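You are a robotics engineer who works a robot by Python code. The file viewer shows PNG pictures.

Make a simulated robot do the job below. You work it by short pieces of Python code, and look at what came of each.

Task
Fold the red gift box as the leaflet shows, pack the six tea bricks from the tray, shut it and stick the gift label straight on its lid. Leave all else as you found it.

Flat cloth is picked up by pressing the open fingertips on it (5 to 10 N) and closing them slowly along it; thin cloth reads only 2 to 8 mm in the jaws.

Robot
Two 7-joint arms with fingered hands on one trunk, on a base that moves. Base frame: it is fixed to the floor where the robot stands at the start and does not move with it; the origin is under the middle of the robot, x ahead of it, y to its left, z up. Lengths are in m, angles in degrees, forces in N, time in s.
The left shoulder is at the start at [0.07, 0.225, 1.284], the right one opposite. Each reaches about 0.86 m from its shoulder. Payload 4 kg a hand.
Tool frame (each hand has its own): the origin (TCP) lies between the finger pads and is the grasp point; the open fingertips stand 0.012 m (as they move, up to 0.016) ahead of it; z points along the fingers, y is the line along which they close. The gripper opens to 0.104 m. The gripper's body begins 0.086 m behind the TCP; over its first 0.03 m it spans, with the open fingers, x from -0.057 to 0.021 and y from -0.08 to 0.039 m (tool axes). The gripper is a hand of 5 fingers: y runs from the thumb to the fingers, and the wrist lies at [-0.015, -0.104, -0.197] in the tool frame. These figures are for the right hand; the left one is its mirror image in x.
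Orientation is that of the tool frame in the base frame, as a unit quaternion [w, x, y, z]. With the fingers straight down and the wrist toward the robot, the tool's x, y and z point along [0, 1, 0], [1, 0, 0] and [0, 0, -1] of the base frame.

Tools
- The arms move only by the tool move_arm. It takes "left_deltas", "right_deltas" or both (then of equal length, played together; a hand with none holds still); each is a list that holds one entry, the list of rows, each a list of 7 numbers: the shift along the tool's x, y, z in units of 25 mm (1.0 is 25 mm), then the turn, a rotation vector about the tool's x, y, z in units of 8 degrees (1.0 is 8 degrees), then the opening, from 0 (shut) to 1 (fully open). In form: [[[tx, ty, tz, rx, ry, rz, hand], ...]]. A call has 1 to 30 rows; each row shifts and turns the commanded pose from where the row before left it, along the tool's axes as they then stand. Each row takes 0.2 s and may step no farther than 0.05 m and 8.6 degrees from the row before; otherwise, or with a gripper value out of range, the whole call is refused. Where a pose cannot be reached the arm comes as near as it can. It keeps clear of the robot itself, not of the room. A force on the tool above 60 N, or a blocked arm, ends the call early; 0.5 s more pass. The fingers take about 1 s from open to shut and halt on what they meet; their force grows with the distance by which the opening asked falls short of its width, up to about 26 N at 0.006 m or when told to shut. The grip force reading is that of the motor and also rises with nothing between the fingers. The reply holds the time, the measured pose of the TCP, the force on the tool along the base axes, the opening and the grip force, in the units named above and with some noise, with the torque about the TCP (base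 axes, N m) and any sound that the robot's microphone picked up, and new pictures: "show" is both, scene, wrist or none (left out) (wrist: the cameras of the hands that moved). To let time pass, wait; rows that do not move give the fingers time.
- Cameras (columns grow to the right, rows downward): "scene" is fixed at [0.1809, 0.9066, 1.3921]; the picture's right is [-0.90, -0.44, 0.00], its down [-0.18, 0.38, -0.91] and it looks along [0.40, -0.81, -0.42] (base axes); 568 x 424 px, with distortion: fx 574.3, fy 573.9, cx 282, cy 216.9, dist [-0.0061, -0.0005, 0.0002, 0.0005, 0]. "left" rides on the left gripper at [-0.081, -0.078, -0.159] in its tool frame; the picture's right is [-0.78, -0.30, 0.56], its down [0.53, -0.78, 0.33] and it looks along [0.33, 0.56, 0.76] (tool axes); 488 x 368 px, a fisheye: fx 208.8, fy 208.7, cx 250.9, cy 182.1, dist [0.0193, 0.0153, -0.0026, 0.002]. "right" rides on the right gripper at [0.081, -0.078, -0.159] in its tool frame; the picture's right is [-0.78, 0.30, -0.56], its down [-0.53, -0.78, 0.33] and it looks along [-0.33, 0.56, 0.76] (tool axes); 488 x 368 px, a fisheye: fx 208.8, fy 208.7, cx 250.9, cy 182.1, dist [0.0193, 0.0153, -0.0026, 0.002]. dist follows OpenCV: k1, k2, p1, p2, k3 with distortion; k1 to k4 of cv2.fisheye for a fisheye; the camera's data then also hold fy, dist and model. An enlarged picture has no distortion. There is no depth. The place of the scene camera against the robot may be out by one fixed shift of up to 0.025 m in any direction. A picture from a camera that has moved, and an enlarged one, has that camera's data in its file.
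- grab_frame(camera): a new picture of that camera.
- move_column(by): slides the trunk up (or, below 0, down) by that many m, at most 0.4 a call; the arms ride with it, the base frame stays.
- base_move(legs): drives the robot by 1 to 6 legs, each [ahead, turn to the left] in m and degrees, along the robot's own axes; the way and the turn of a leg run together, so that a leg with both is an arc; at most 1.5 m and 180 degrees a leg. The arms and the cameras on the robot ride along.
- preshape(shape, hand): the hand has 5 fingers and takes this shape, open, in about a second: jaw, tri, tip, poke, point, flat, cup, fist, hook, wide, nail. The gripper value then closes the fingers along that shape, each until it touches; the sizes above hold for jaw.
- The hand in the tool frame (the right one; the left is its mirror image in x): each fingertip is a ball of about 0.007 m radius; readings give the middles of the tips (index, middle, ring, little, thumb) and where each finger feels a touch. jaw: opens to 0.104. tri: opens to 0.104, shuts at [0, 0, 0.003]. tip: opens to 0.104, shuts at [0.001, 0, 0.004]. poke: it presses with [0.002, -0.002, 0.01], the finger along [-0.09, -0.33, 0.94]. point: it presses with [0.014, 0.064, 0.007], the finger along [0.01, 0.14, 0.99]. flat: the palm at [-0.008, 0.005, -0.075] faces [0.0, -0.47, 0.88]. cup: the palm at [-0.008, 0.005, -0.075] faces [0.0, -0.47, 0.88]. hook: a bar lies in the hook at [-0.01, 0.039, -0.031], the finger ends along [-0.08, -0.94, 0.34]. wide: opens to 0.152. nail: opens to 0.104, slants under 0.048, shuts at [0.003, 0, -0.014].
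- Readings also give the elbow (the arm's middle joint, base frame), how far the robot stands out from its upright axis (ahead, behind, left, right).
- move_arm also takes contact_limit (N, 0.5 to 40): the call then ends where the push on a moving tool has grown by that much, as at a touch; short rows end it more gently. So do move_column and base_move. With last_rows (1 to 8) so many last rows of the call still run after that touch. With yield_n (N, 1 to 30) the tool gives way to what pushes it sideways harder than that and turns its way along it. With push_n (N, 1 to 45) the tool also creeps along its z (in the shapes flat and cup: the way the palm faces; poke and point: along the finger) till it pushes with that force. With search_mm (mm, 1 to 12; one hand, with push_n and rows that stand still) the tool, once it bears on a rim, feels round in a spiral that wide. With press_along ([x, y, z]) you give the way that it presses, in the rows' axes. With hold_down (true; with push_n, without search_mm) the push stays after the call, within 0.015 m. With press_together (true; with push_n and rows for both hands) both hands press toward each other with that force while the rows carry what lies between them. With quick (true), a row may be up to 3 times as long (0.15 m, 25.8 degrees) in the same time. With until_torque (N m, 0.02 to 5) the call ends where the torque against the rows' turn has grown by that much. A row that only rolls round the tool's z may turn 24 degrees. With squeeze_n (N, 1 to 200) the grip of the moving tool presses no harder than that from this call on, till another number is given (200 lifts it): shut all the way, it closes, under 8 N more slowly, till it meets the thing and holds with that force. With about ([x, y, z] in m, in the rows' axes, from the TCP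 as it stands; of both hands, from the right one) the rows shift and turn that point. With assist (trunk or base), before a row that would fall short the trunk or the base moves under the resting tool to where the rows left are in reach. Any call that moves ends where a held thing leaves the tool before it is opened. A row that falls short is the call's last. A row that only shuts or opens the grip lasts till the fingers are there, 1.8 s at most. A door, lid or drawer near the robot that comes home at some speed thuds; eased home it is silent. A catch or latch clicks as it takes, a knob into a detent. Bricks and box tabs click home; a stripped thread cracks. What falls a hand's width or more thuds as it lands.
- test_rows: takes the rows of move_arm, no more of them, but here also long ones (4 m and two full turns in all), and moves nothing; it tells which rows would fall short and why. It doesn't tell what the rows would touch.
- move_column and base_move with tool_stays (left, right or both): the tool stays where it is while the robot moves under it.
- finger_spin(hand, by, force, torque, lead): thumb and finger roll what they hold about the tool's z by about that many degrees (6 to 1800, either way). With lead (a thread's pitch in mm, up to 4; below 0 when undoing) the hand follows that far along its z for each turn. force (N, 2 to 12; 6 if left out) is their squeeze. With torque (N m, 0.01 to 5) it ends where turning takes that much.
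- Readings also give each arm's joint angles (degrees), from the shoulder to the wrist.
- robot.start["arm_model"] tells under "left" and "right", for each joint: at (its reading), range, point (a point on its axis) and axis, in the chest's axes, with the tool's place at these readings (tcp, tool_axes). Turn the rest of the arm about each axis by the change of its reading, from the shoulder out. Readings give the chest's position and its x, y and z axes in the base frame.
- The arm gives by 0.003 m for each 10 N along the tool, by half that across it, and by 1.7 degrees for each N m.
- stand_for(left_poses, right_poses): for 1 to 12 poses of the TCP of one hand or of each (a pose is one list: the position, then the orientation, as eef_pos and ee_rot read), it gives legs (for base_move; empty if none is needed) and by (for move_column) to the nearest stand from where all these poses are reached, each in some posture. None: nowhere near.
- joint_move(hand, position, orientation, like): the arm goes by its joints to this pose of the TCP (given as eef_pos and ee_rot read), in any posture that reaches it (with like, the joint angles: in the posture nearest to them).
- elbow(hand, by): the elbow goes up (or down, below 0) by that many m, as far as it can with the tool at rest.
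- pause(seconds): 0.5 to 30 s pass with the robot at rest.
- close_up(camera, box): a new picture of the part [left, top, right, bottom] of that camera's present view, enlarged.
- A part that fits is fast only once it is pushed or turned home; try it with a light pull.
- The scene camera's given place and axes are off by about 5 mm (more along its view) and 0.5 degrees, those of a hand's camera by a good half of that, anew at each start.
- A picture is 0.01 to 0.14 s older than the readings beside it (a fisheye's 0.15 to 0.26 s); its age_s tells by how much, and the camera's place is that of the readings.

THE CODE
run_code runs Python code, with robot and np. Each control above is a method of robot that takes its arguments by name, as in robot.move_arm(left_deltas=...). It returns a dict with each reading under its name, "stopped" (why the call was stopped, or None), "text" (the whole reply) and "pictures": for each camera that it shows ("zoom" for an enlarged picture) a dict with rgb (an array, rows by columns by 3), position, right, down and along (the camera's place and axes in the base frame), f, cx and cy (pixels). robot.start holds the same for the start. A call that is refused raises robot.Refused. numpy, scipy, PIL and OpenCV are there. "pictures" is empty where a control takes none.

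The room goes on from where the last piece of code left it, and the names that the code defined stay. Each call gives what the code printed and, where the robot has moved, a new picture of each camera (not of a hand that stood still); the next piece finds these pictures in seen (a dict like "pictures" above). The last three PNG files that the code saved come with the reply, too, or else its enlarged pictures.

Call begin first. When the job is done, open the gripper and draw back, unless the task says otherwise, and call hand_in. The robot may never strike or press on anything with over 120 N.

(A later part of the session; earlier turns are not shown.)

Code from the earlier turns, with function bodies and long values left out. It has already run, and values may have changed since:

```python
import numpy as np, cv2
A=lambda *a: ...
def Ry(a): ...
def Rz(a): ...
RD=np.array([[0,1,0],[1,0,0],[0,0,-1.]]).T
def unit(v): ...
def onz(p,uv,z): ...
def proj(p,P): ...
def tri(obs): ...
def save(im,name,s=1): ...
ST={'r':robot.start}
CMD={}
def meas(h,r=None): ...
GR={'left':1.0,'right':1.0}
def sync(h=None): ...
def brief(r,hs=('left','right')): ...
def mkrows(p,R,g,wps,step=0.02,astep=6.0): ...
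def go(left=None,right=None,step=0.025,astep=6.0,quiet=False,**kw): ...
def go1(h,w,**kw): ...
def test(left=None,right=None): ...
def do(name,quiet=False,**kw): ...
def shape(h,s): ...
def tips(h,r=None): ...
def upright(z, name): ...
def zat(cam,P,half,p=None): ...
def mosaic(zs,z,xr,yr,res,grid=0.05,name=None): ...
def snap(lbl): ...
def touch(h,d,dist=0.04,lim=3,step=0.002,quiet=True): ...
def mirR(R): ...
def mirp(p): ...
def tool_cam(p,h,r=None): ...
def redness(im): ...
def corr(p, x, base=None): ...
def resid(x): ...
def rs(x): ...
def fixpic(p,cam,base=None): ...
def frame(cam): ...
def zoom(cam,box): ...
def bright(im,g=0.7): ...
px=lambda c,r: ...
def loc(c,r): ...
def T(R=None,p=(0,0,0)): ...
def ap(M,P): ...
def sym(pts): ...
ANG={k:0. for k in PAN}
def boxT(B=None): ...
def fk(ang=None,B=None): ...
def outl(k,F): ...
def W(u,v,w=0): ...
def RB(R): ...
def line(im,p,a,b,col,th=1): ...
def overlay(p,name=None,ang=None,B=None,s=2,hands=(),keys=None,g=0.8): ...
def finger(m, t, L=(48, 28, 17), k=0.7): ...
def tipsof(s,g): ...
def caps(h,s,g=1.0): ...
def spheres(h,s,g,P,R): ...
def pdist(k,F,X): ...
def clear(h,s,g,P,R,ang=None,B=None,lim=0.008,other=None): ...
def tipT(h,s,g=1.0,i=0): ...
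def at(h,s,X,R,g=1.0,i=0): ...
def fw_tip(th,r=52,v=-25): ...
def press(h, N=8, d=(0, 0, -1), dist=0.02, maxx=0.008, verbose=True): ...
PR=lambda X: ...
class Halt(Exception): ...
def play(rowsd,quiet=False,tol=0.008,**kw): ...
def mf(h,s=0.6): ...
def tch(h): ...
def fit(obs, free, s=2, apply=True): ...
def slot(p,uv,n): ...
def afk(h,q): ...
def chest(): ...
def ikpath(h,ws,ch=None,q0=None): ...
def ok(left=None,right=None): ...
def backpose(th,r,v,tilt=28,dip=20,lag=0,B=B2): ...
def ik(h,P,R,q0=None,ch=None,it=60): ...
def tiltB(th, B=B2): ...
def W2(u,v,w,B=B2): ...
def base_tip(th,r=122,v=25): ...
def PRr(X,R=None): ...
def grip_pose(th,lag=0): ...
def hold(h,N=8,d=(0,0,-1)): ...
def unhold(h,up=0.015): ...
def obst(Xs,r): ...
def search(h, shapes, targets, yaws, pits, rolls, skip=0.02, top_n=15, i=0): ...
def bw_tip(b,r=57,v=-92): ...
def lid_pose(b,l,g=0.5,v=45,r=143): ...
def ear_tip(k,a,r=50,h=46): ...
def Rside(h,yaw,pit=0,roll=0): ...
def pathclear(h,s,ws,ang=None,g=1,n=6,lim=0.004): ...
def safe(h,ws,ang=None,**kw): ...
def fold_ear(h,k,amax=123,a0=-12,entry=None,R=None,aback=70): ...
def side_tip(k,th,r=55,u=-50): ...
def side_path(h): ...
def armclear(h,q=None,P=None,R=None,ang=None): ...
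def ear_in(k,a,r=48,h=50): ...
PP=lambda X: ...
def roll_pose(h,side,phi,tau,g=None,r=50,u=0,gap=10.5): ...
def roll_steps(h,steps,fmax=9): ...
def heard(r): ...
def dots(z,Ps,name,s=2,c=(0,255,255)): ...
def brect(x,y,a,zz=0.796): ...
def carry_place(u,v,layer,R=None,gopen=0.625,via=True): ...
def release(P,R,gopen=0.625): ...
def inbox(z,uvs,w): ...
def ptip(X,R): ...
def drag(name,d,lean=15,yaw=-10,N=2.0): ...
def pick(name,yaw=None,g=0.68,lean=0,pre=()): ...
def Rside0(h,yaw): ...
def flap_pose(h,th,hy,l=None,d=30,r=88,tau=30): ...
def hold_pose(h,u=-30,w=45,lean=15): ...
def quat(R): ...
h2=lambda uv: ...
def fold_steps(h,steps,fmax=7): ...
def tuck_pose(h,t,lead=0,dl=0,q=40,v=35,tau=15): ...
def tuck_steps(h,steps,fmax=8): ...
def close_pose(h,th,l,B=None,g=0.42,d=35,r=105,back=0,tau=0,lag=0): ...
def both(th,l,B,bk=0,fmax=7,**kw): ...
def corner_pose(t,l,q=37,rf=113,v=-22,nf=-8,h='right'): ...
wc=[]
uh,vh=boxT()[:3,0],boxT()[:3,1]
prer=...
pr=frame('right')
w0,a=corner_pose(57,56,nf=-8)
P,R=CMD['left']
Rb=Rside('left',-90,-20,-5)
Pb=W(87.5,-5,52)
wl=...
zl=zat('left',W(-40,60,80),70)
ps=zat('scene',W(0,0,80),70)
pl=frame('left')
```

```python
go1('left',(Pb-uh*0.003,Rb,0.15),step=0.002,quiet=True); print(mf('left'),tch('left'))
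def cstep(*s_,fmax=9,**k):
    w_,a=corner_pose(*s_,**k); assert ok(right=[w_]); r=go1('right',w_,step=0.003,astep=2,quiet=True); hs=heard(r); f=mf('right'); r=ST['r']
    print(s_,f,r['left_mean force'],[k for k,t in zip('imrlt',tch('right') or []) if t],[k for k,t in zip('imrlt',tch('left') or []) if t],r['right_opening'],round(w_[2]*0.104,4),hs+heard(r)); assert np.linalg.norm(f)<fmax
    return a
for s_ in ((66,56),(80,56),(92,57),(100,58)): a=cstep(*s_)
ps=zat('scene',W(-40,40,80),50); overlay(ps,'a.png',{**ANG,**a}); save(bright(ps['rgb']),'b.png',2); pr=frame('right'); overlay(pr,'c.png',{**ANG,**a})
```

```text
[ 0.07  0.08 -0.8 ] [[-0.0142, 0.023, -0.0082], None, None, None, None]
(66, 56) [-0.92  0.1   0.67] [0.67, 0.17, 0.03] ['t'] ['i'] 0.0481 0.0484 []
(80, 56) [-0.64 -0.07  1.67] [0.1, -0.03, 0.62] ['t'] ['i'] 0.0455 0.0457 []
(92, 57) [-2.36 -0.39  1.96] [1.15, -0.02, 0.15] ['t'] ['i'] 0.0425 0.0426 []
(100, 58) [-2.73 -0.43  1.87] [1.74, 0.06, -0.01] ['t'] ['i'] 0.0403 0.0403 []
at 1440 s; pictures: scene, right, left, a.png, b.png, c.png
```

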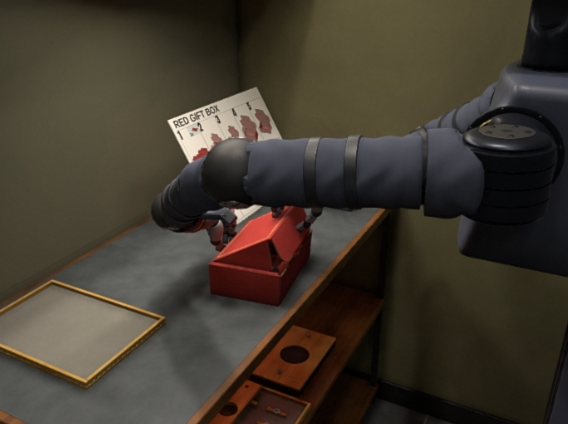

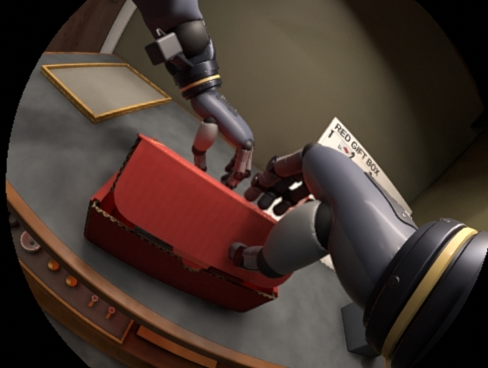

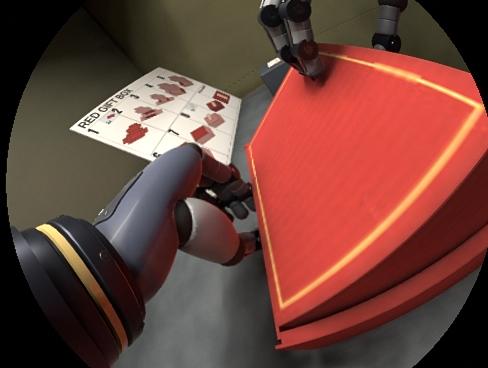

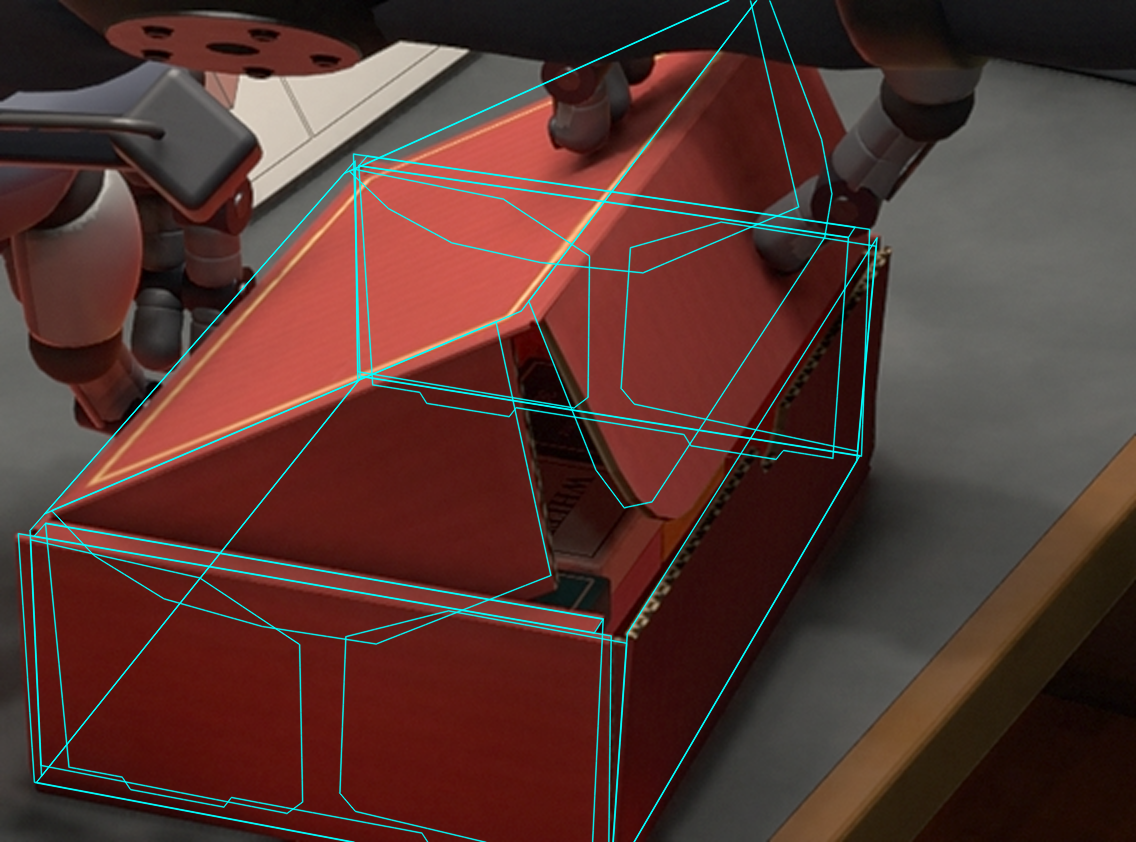

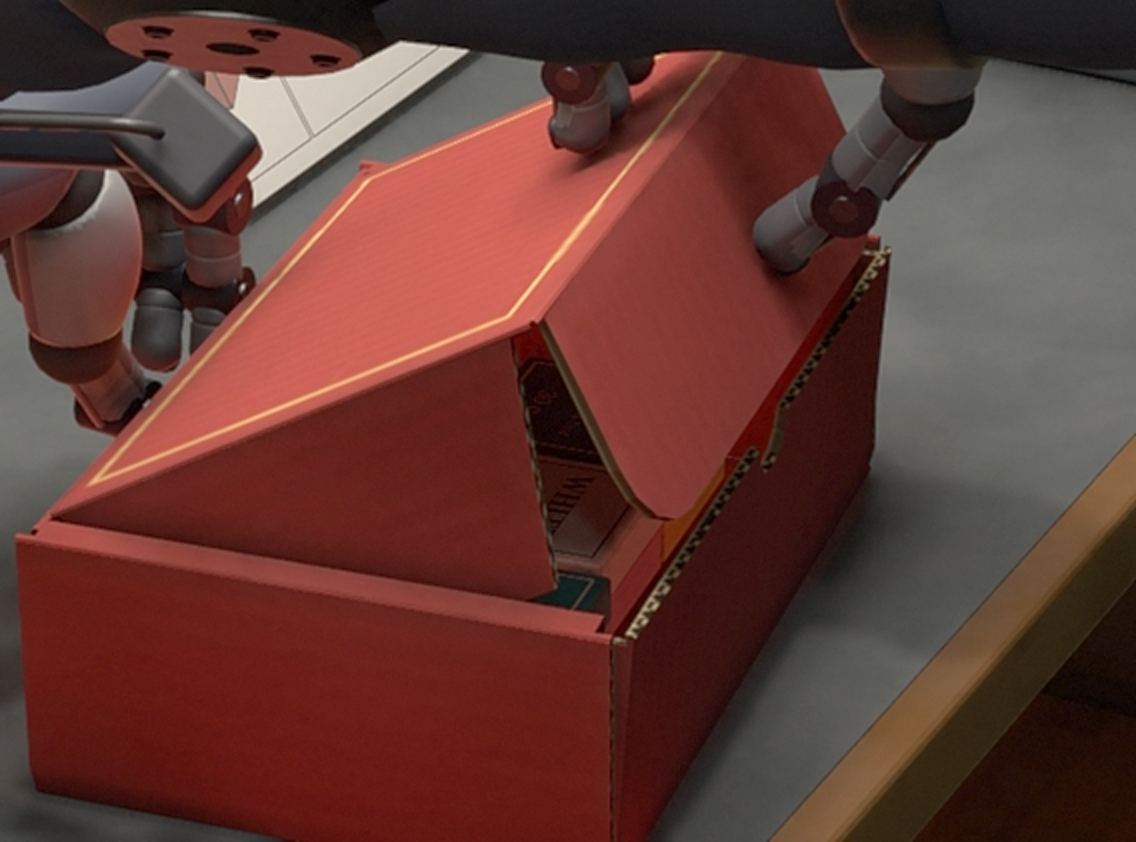

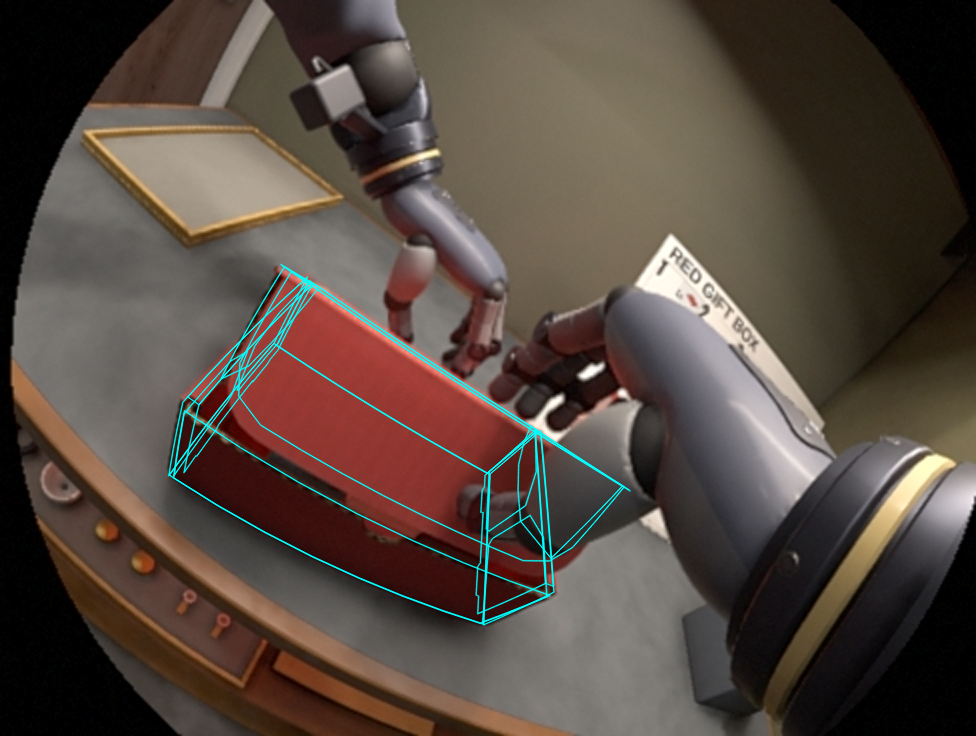

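```python
zr=zat('right',W(-72,40,85),70); save(bright(zr['rgb']),'b.png',2)
ANG.update(tuck=93,lid=59)
overlay(zr,'a.png',keys=['F','lid','tuck'])
```

```text
at 1440 s; pictures: b.png, a.png
```

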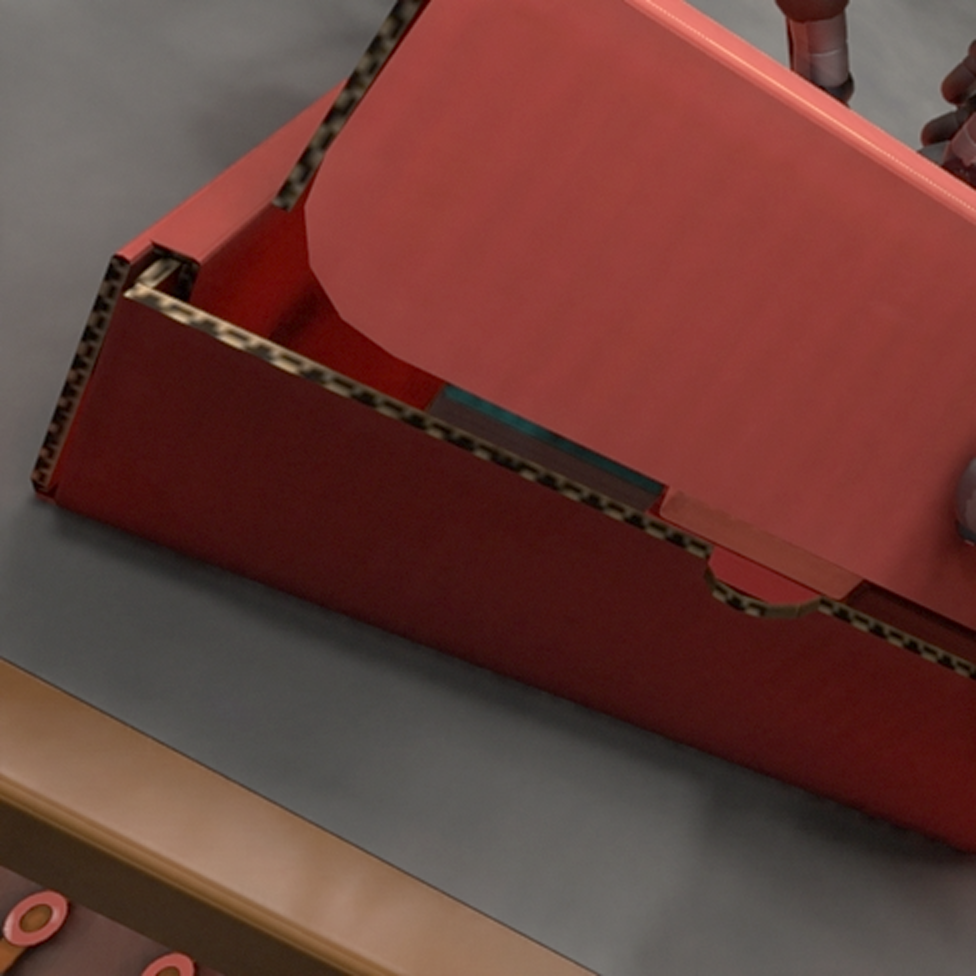

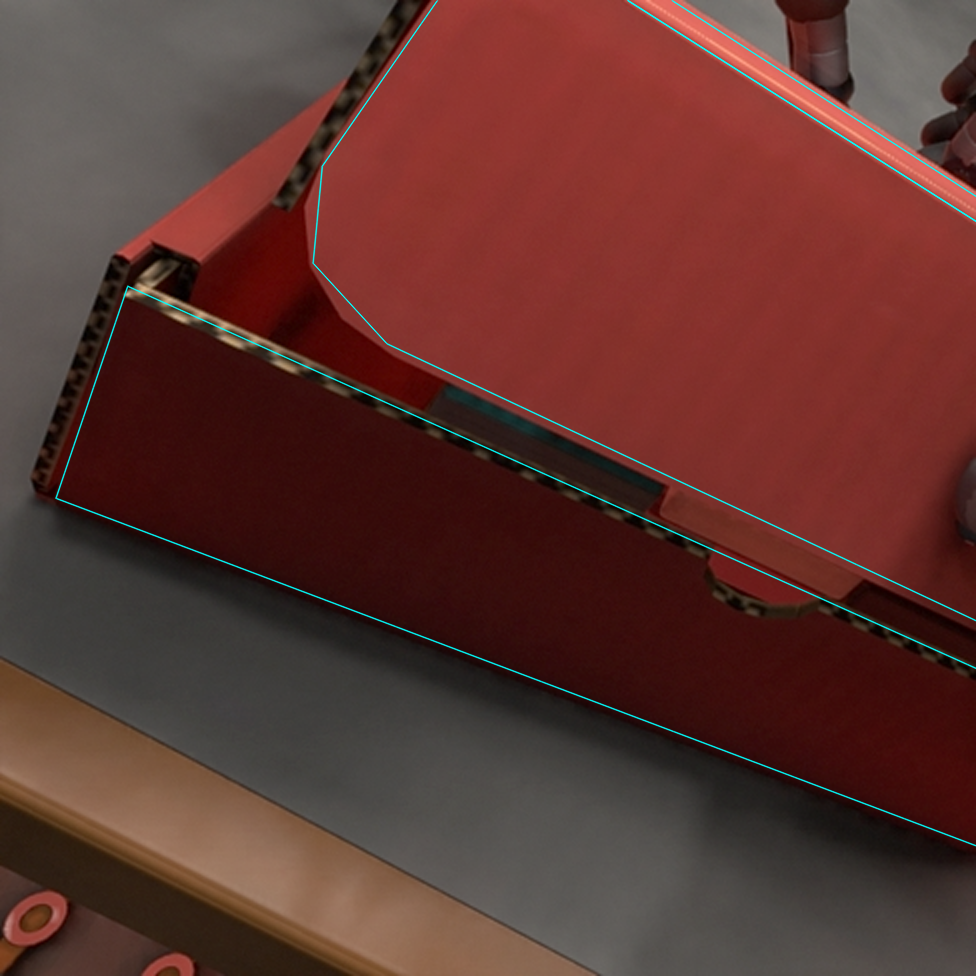

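```python
def uw(obs):
    Ti=np.linalg.inv(boxT()); M=[];b=[]
    for p,uv in obs:
        o=ap(Ti,A(*p['position']))*1000; X=ap(Ti,np.ravel(onz(p,h2(uv),0.85)))*1000; d=(X-o)[[0,2]]; n=unit(A(-d[1],d[0])); M.append(n); b.append(n@o[[0,2]])
    return np.linalg.lstsq(np.array(M),np.array(b),rcond=None)[0].round(1)
print('tuck tip',uw([(zr,(530,422)),(ps,(745,425))]),'wall top',uw([(zr,(520,465)),(ps,(700,537))]),'crease',uw([(zr,(800,108)),(ps,(620,205))]))
Ti=np.linalg.inv(boxT()); print([ (ap(Ti,ap(fk(ANG)[k],A(x_,0,0)/1000))*1000).round(1) for k,x_ in (('tuck',62),('F',67.5),('lid',139))])
P,R=meas('right'); tp=ST['r']['right_fingertips']; print([(ap(Ti,P+R@A(*tp[i]))*1000).round(1) for i in (1,4)],tch('right'))
```

```text
tuck tip [-82.9  88. ] wall top [-84.5  80.2] crease [-51.9 140.3]
[array([-77.5,   0. ,  83.1]), array([-75.3,   0. ,  67.4]), array([-48.9,   0. , 138. ])]
[array([-21.8, -32.5, 133. ]), array([-72.3, -20.8, 107.7])] [None, None, None, None, [-0.0001, -0.0251, 0.0086]]
at 1440 s; pictures: none, as the robot has not moved
```

```python
ANG.update(lid=58)
for s_ in ((104,59),(108,61),(108,63.5)): a=cstep(*s_)
zr=zat('right',W(-72,50,75),55); save(bright(zr['rgb']),'b.png',2); ps=zat('scene',W(-60,60,75),35); save(bright(ps['rgb']),'a.png',2)
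```

```text
(104, 59) [-2.41 -0.13  2.73] [2.02, 0.01, 0.25] ['t'] ['i'] 0.0383 0.039 []
(108, 61) [-3.35 -0.79  2.34] [2.25, 0.27, 0.02] ['t'] ['i'] 0.0372 0.0377 []
(108, 63.5) [-3.07 -0.83  1.79] [1.69, 0.66, 0.44] ['t'] ['i'] 0.0378 0.0377 []
at 1445 s; pictures: scene, right, b.png, a.png
```

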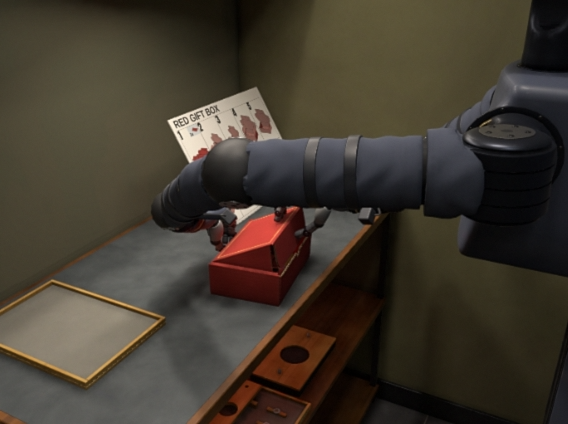

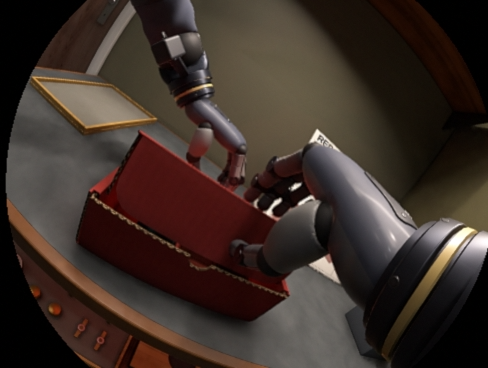

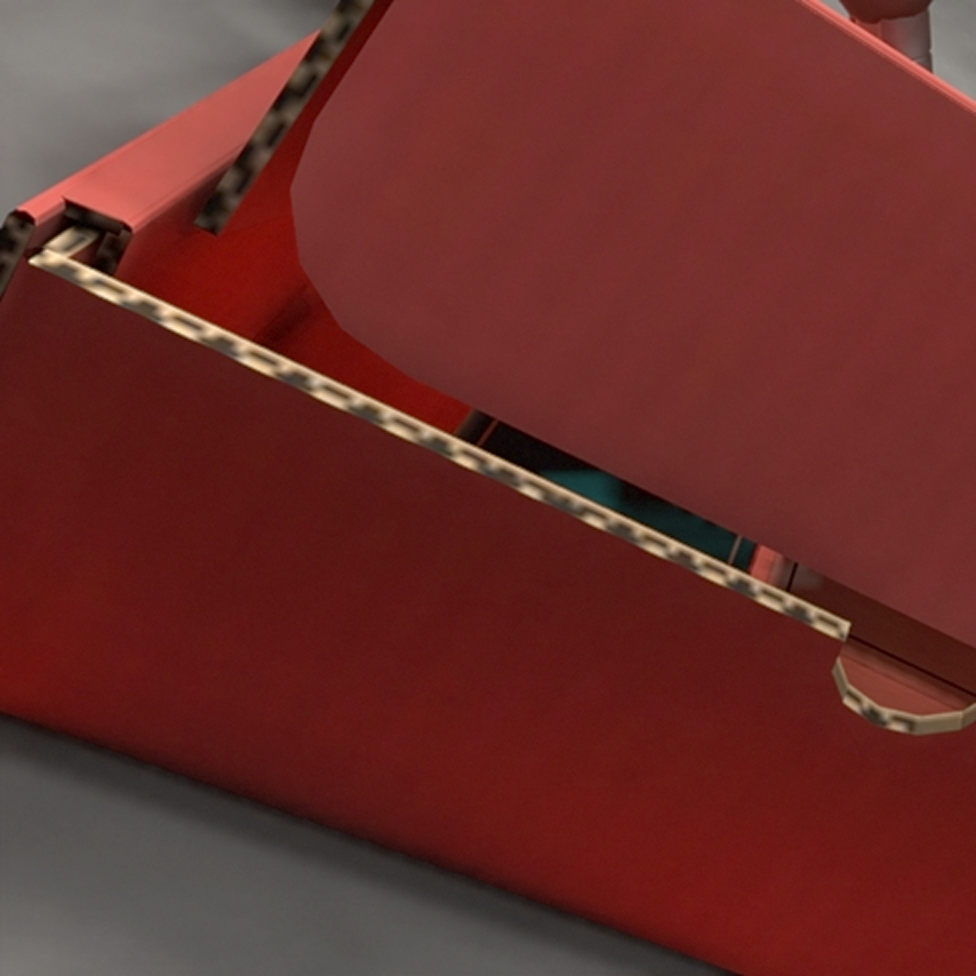

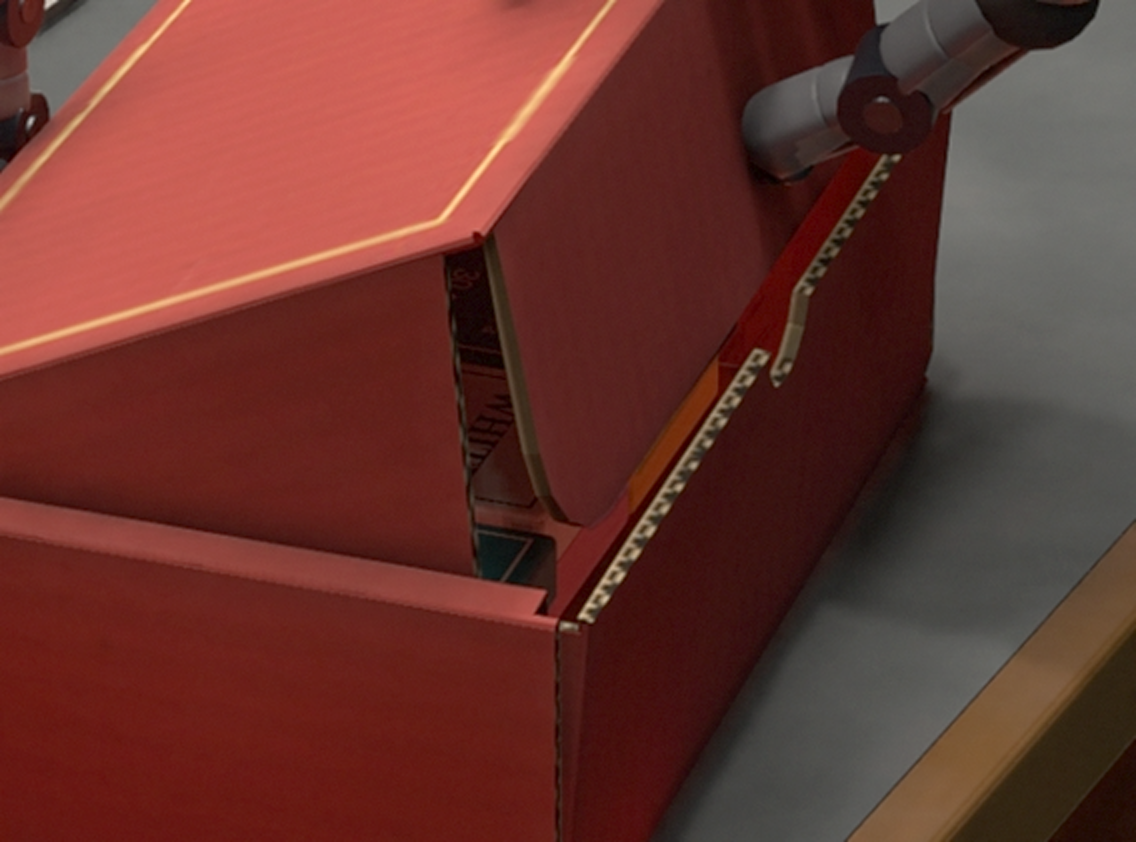

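```python
for s_ in ((107,66),(106,68.5),(105,70)): a=cstep(*s_)
zr=zat('right',W(-72,50,75),55); save(bright(zr['rgb']),'b.png',2); ps=zat('scene',W(-60,60,75),35); save(bright(ps['rgb']),'a.png',2)
```

```text
(107, 66) [-2.43 -0.49  1.85] [1.93, 0.03, 0.41] ['t'] ['i'] 0.0369 0.038 []
(106, 68.5) [-1.47 -0.47  1.4 ] [1.48, -0.04, -0.15] ['t'] ['i'] 0.0386 0.0383 []
(105, 70) [-1.42 -0.67  1.67] [1.74, 0.36, 0.48] ['i', 't'] ['i'] 0.04 0.0387 []
at 1449 s; pictures: scene, right, b.png, a.png
```

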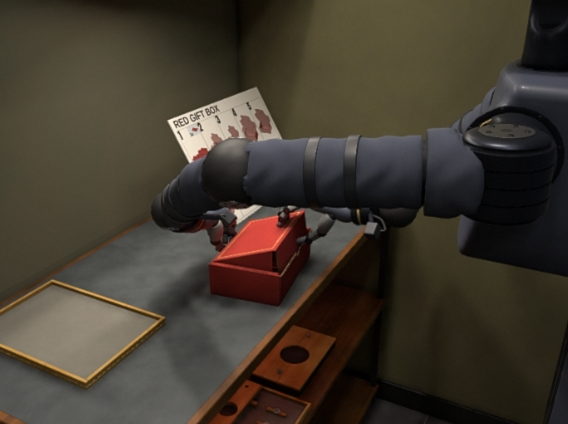

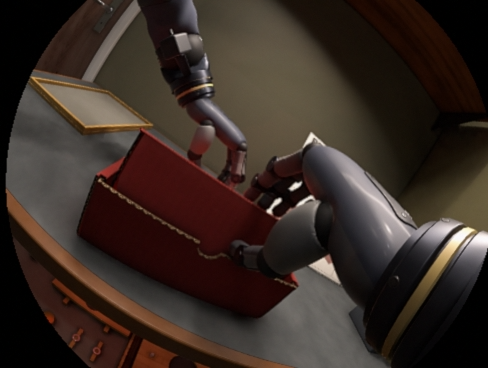

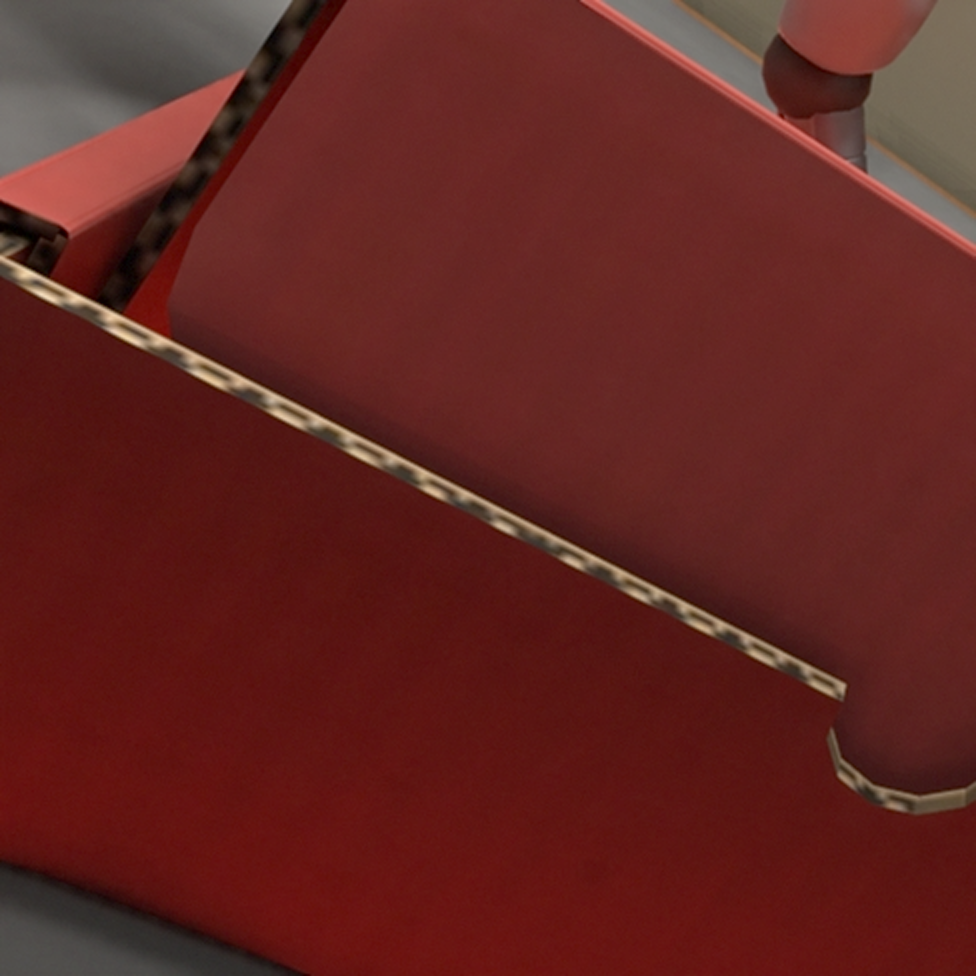

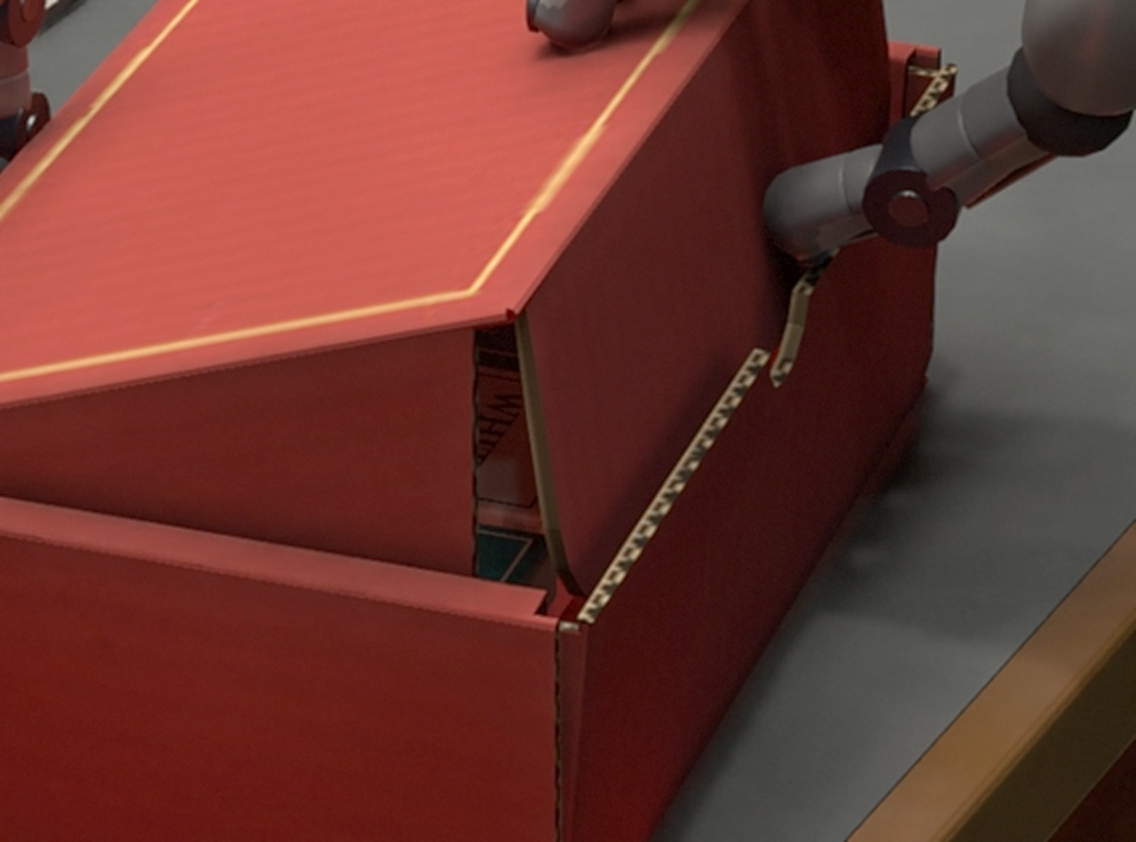

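```python
def top_pose(l,lean,g,rf=113,v=-22,nf=-8):
    a={'lid':l}; Xf=ap(fk({**ANG,**a})['lid'],A(rf,v-11,nf)/1000); R=RB(Ry(-lean)@RD)
    return (at('right','jaw',Xf,R,g,i=1),R,g),a
P,R=CMD['right']; print(np.degrees(np.arccos(-R[2,2])),GR['right'])
def tstep(*s_,fmax=12,**k):
    w_,a=top_pose(*s_,**k); assert ok(right=[w_]); r=go1('right',w_,step=0.003,astep=2,quiet=True); hs=heard(r); f=mf('right'); r=ST['r']
    print(s_,f,r['left_mean force'],[k for k,t in zip('imrlt',tch('right') or []) if t],[k for k,t in zip('imrlt',tch('left') or []) if t],hs+heard(r)); assert np.linalg.norm(f)<fmax
    return a
ANG.update(tuck=98,lid=70)
for s_ in ((70.5,36,0.44),(71,26,0.55),(76,24,0.6)): a=tstep(*s_)
ps=zat('scene',W(-60,60,75),35); save(bright(ps['rgb']),'a.png',2)
for s_ in ((81,22,0.6),(86,20,0.6)): a=tstep(*s_)
ps=zat('scene',W(-60,60,75),35); save(bright(ps['rgb']),'b.png',2)
```

```text
42.7016342585542 0.37183398030207815
(70.5, 36, 0.44) [0.05 0.38 0.91] [0.96, -0.57, 0.11] ['i', 'm'] ['i'] []
(71, 26, 0.55) [0.64 0.2  2.16] [0.1, -0.11, 0.28] ['i', 'm'] ['i'] []
(76, 24, 0.6) [ 0.18 -0.25  2.87] [0.49, -0.06, -0.24] ['i', 'm'] [] []
(81, 22, 0.6) [1.33 0.07 2.53] [0.11, -0.21, 0.19] ['m'] [] []
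(86, 20, 0.6) [ 1.06 -0.11  1.6 ] [-0.11, -0.35, 0.59] ['m'] [] []
at 1458 s; pictures: scene, right, a.png, b.png
```

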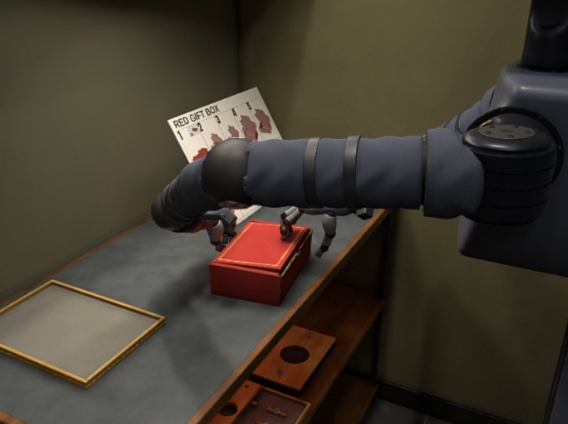

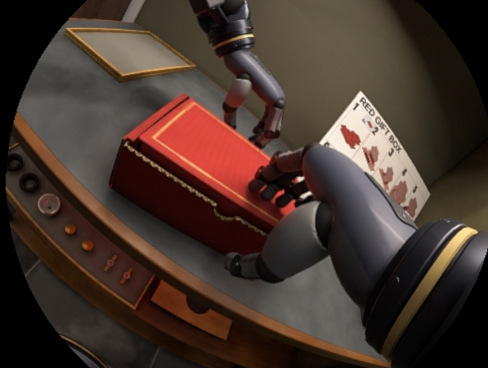

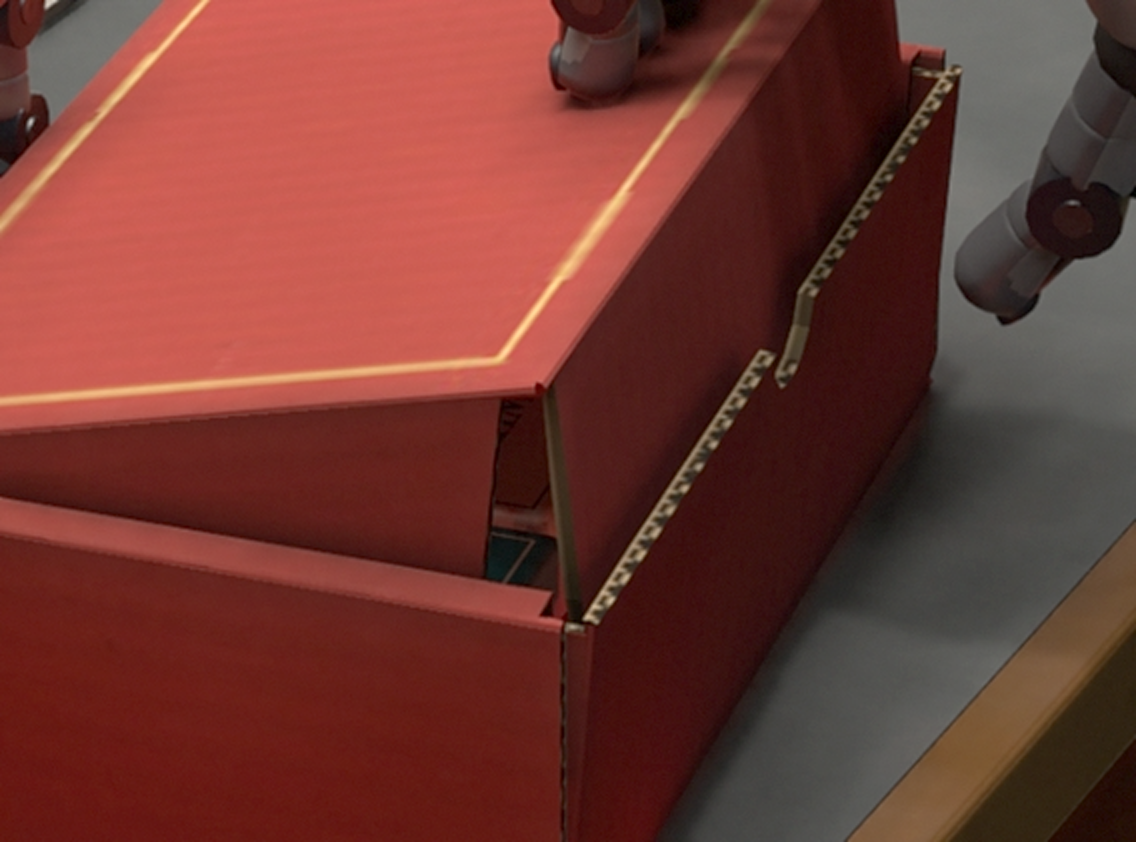

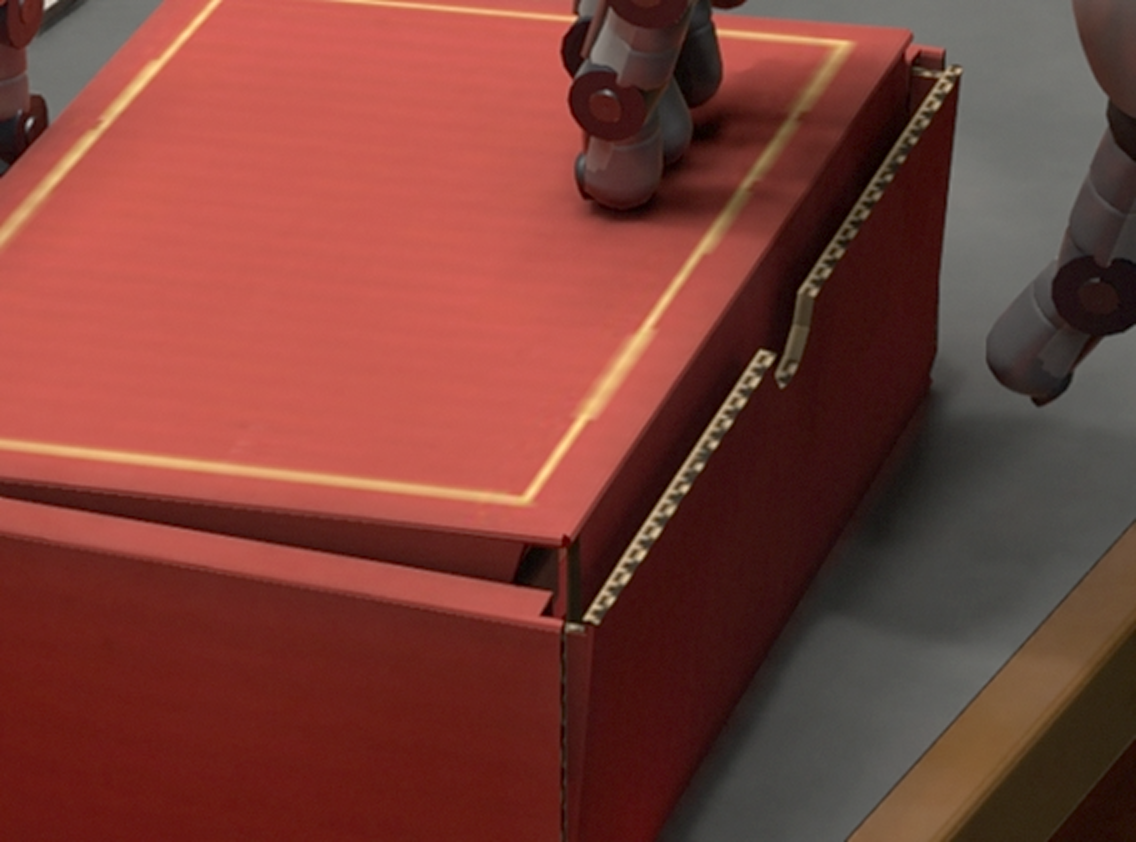

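```python
for l in (88.5,90,91,92,93):
    a=tstep(l,20,0.6)
    if ST['r']['right_mean force'][2]>5: break
ps=zat('scene',W(-30,40,70),45); save(bright(ps['rgb']),'a.png',2)
P,R=meas('right'); tp=ST['r']['right_fingertips']; print([(ap(Ti,P+R@A(*tp[i]))*1000).round(1) for i in (0,1)])
```

```text
(88.5, 20, 0.6) [-0.16  0.05  1.63] [-0.49, -0.05, 0.03] ['m'] [] []
(90, 20, 0.6) [0.42 0.24 0.72] [-0.5, 0.11, 0.21] ['m'] [] []
(91, 20, 0.6) [-0.75  0.4   1.86] [-0.17, -0.09, -0.25] ['m'] [] []
(92, 20, 0.6) [-0.52 -0.34  4.01] [0.2, -0.02, 0.42] ['m'] [] []
(93, 20, 0.6) [-0.76 -0.46  5.75] [0.29, 0.12, -0.03] ['m'] [] []
[array([-41.9, -13.2,  72.2]), array([-41.5, -30.7,  72.9])]
at 1464 s; pictures: scene, right, a.png
```

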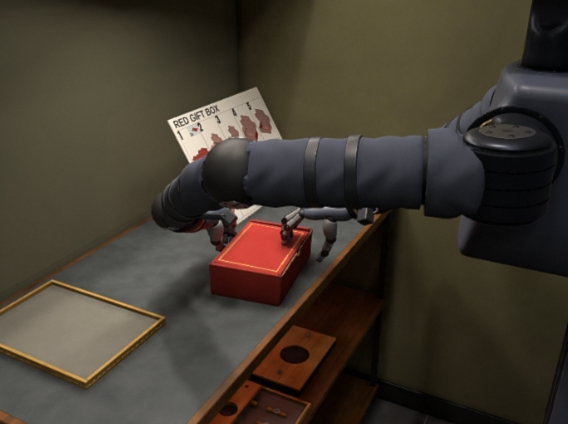

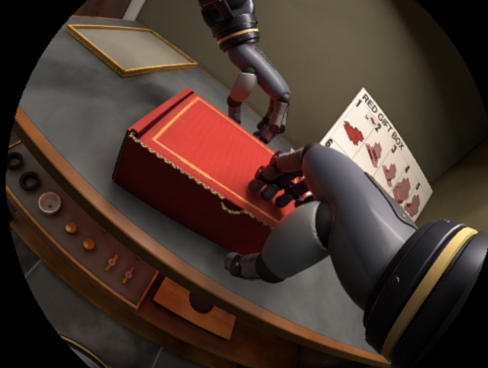

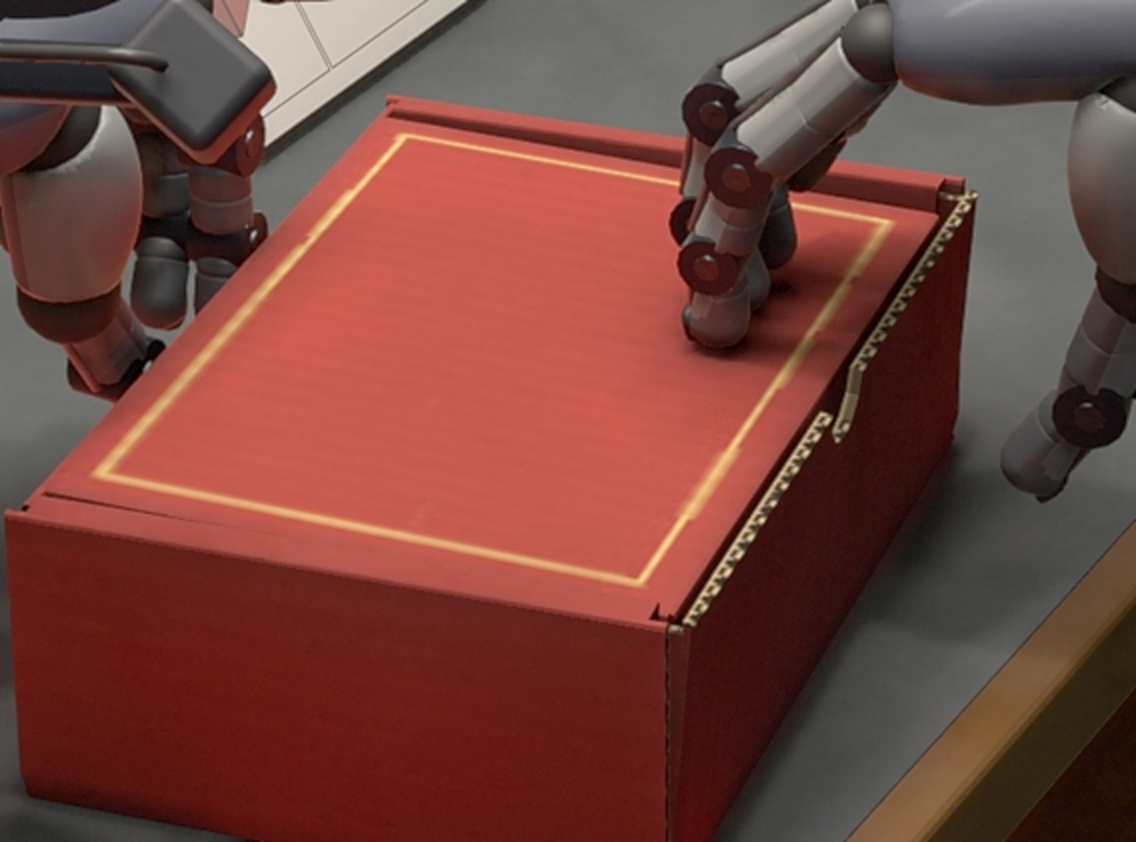

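```python
P,R=CMD['right']; r=go1('right',(P+A(0,0,0.025),R),step=0.004,quiet=True); print(heard(r))
ANG.update(lid=90.5,tuck=88)
ps=zat('scene',W(-30,40,70),45); save(bright(ps['rgb']),'a.png',2)
do('pause',quiet=True,seconds=8)
ps2=zat('scene',W(-30,40,70),45); save(bright(ps2['rgb']),'b.png',2)
zr=zat('right',W(-50,50,68),70); overlay(zr,'c.png',keys=['F','lid','sL','B'])
```

```text
[]
at 1474 s; pictures: scene, right, a.png, b.png, c.png
```

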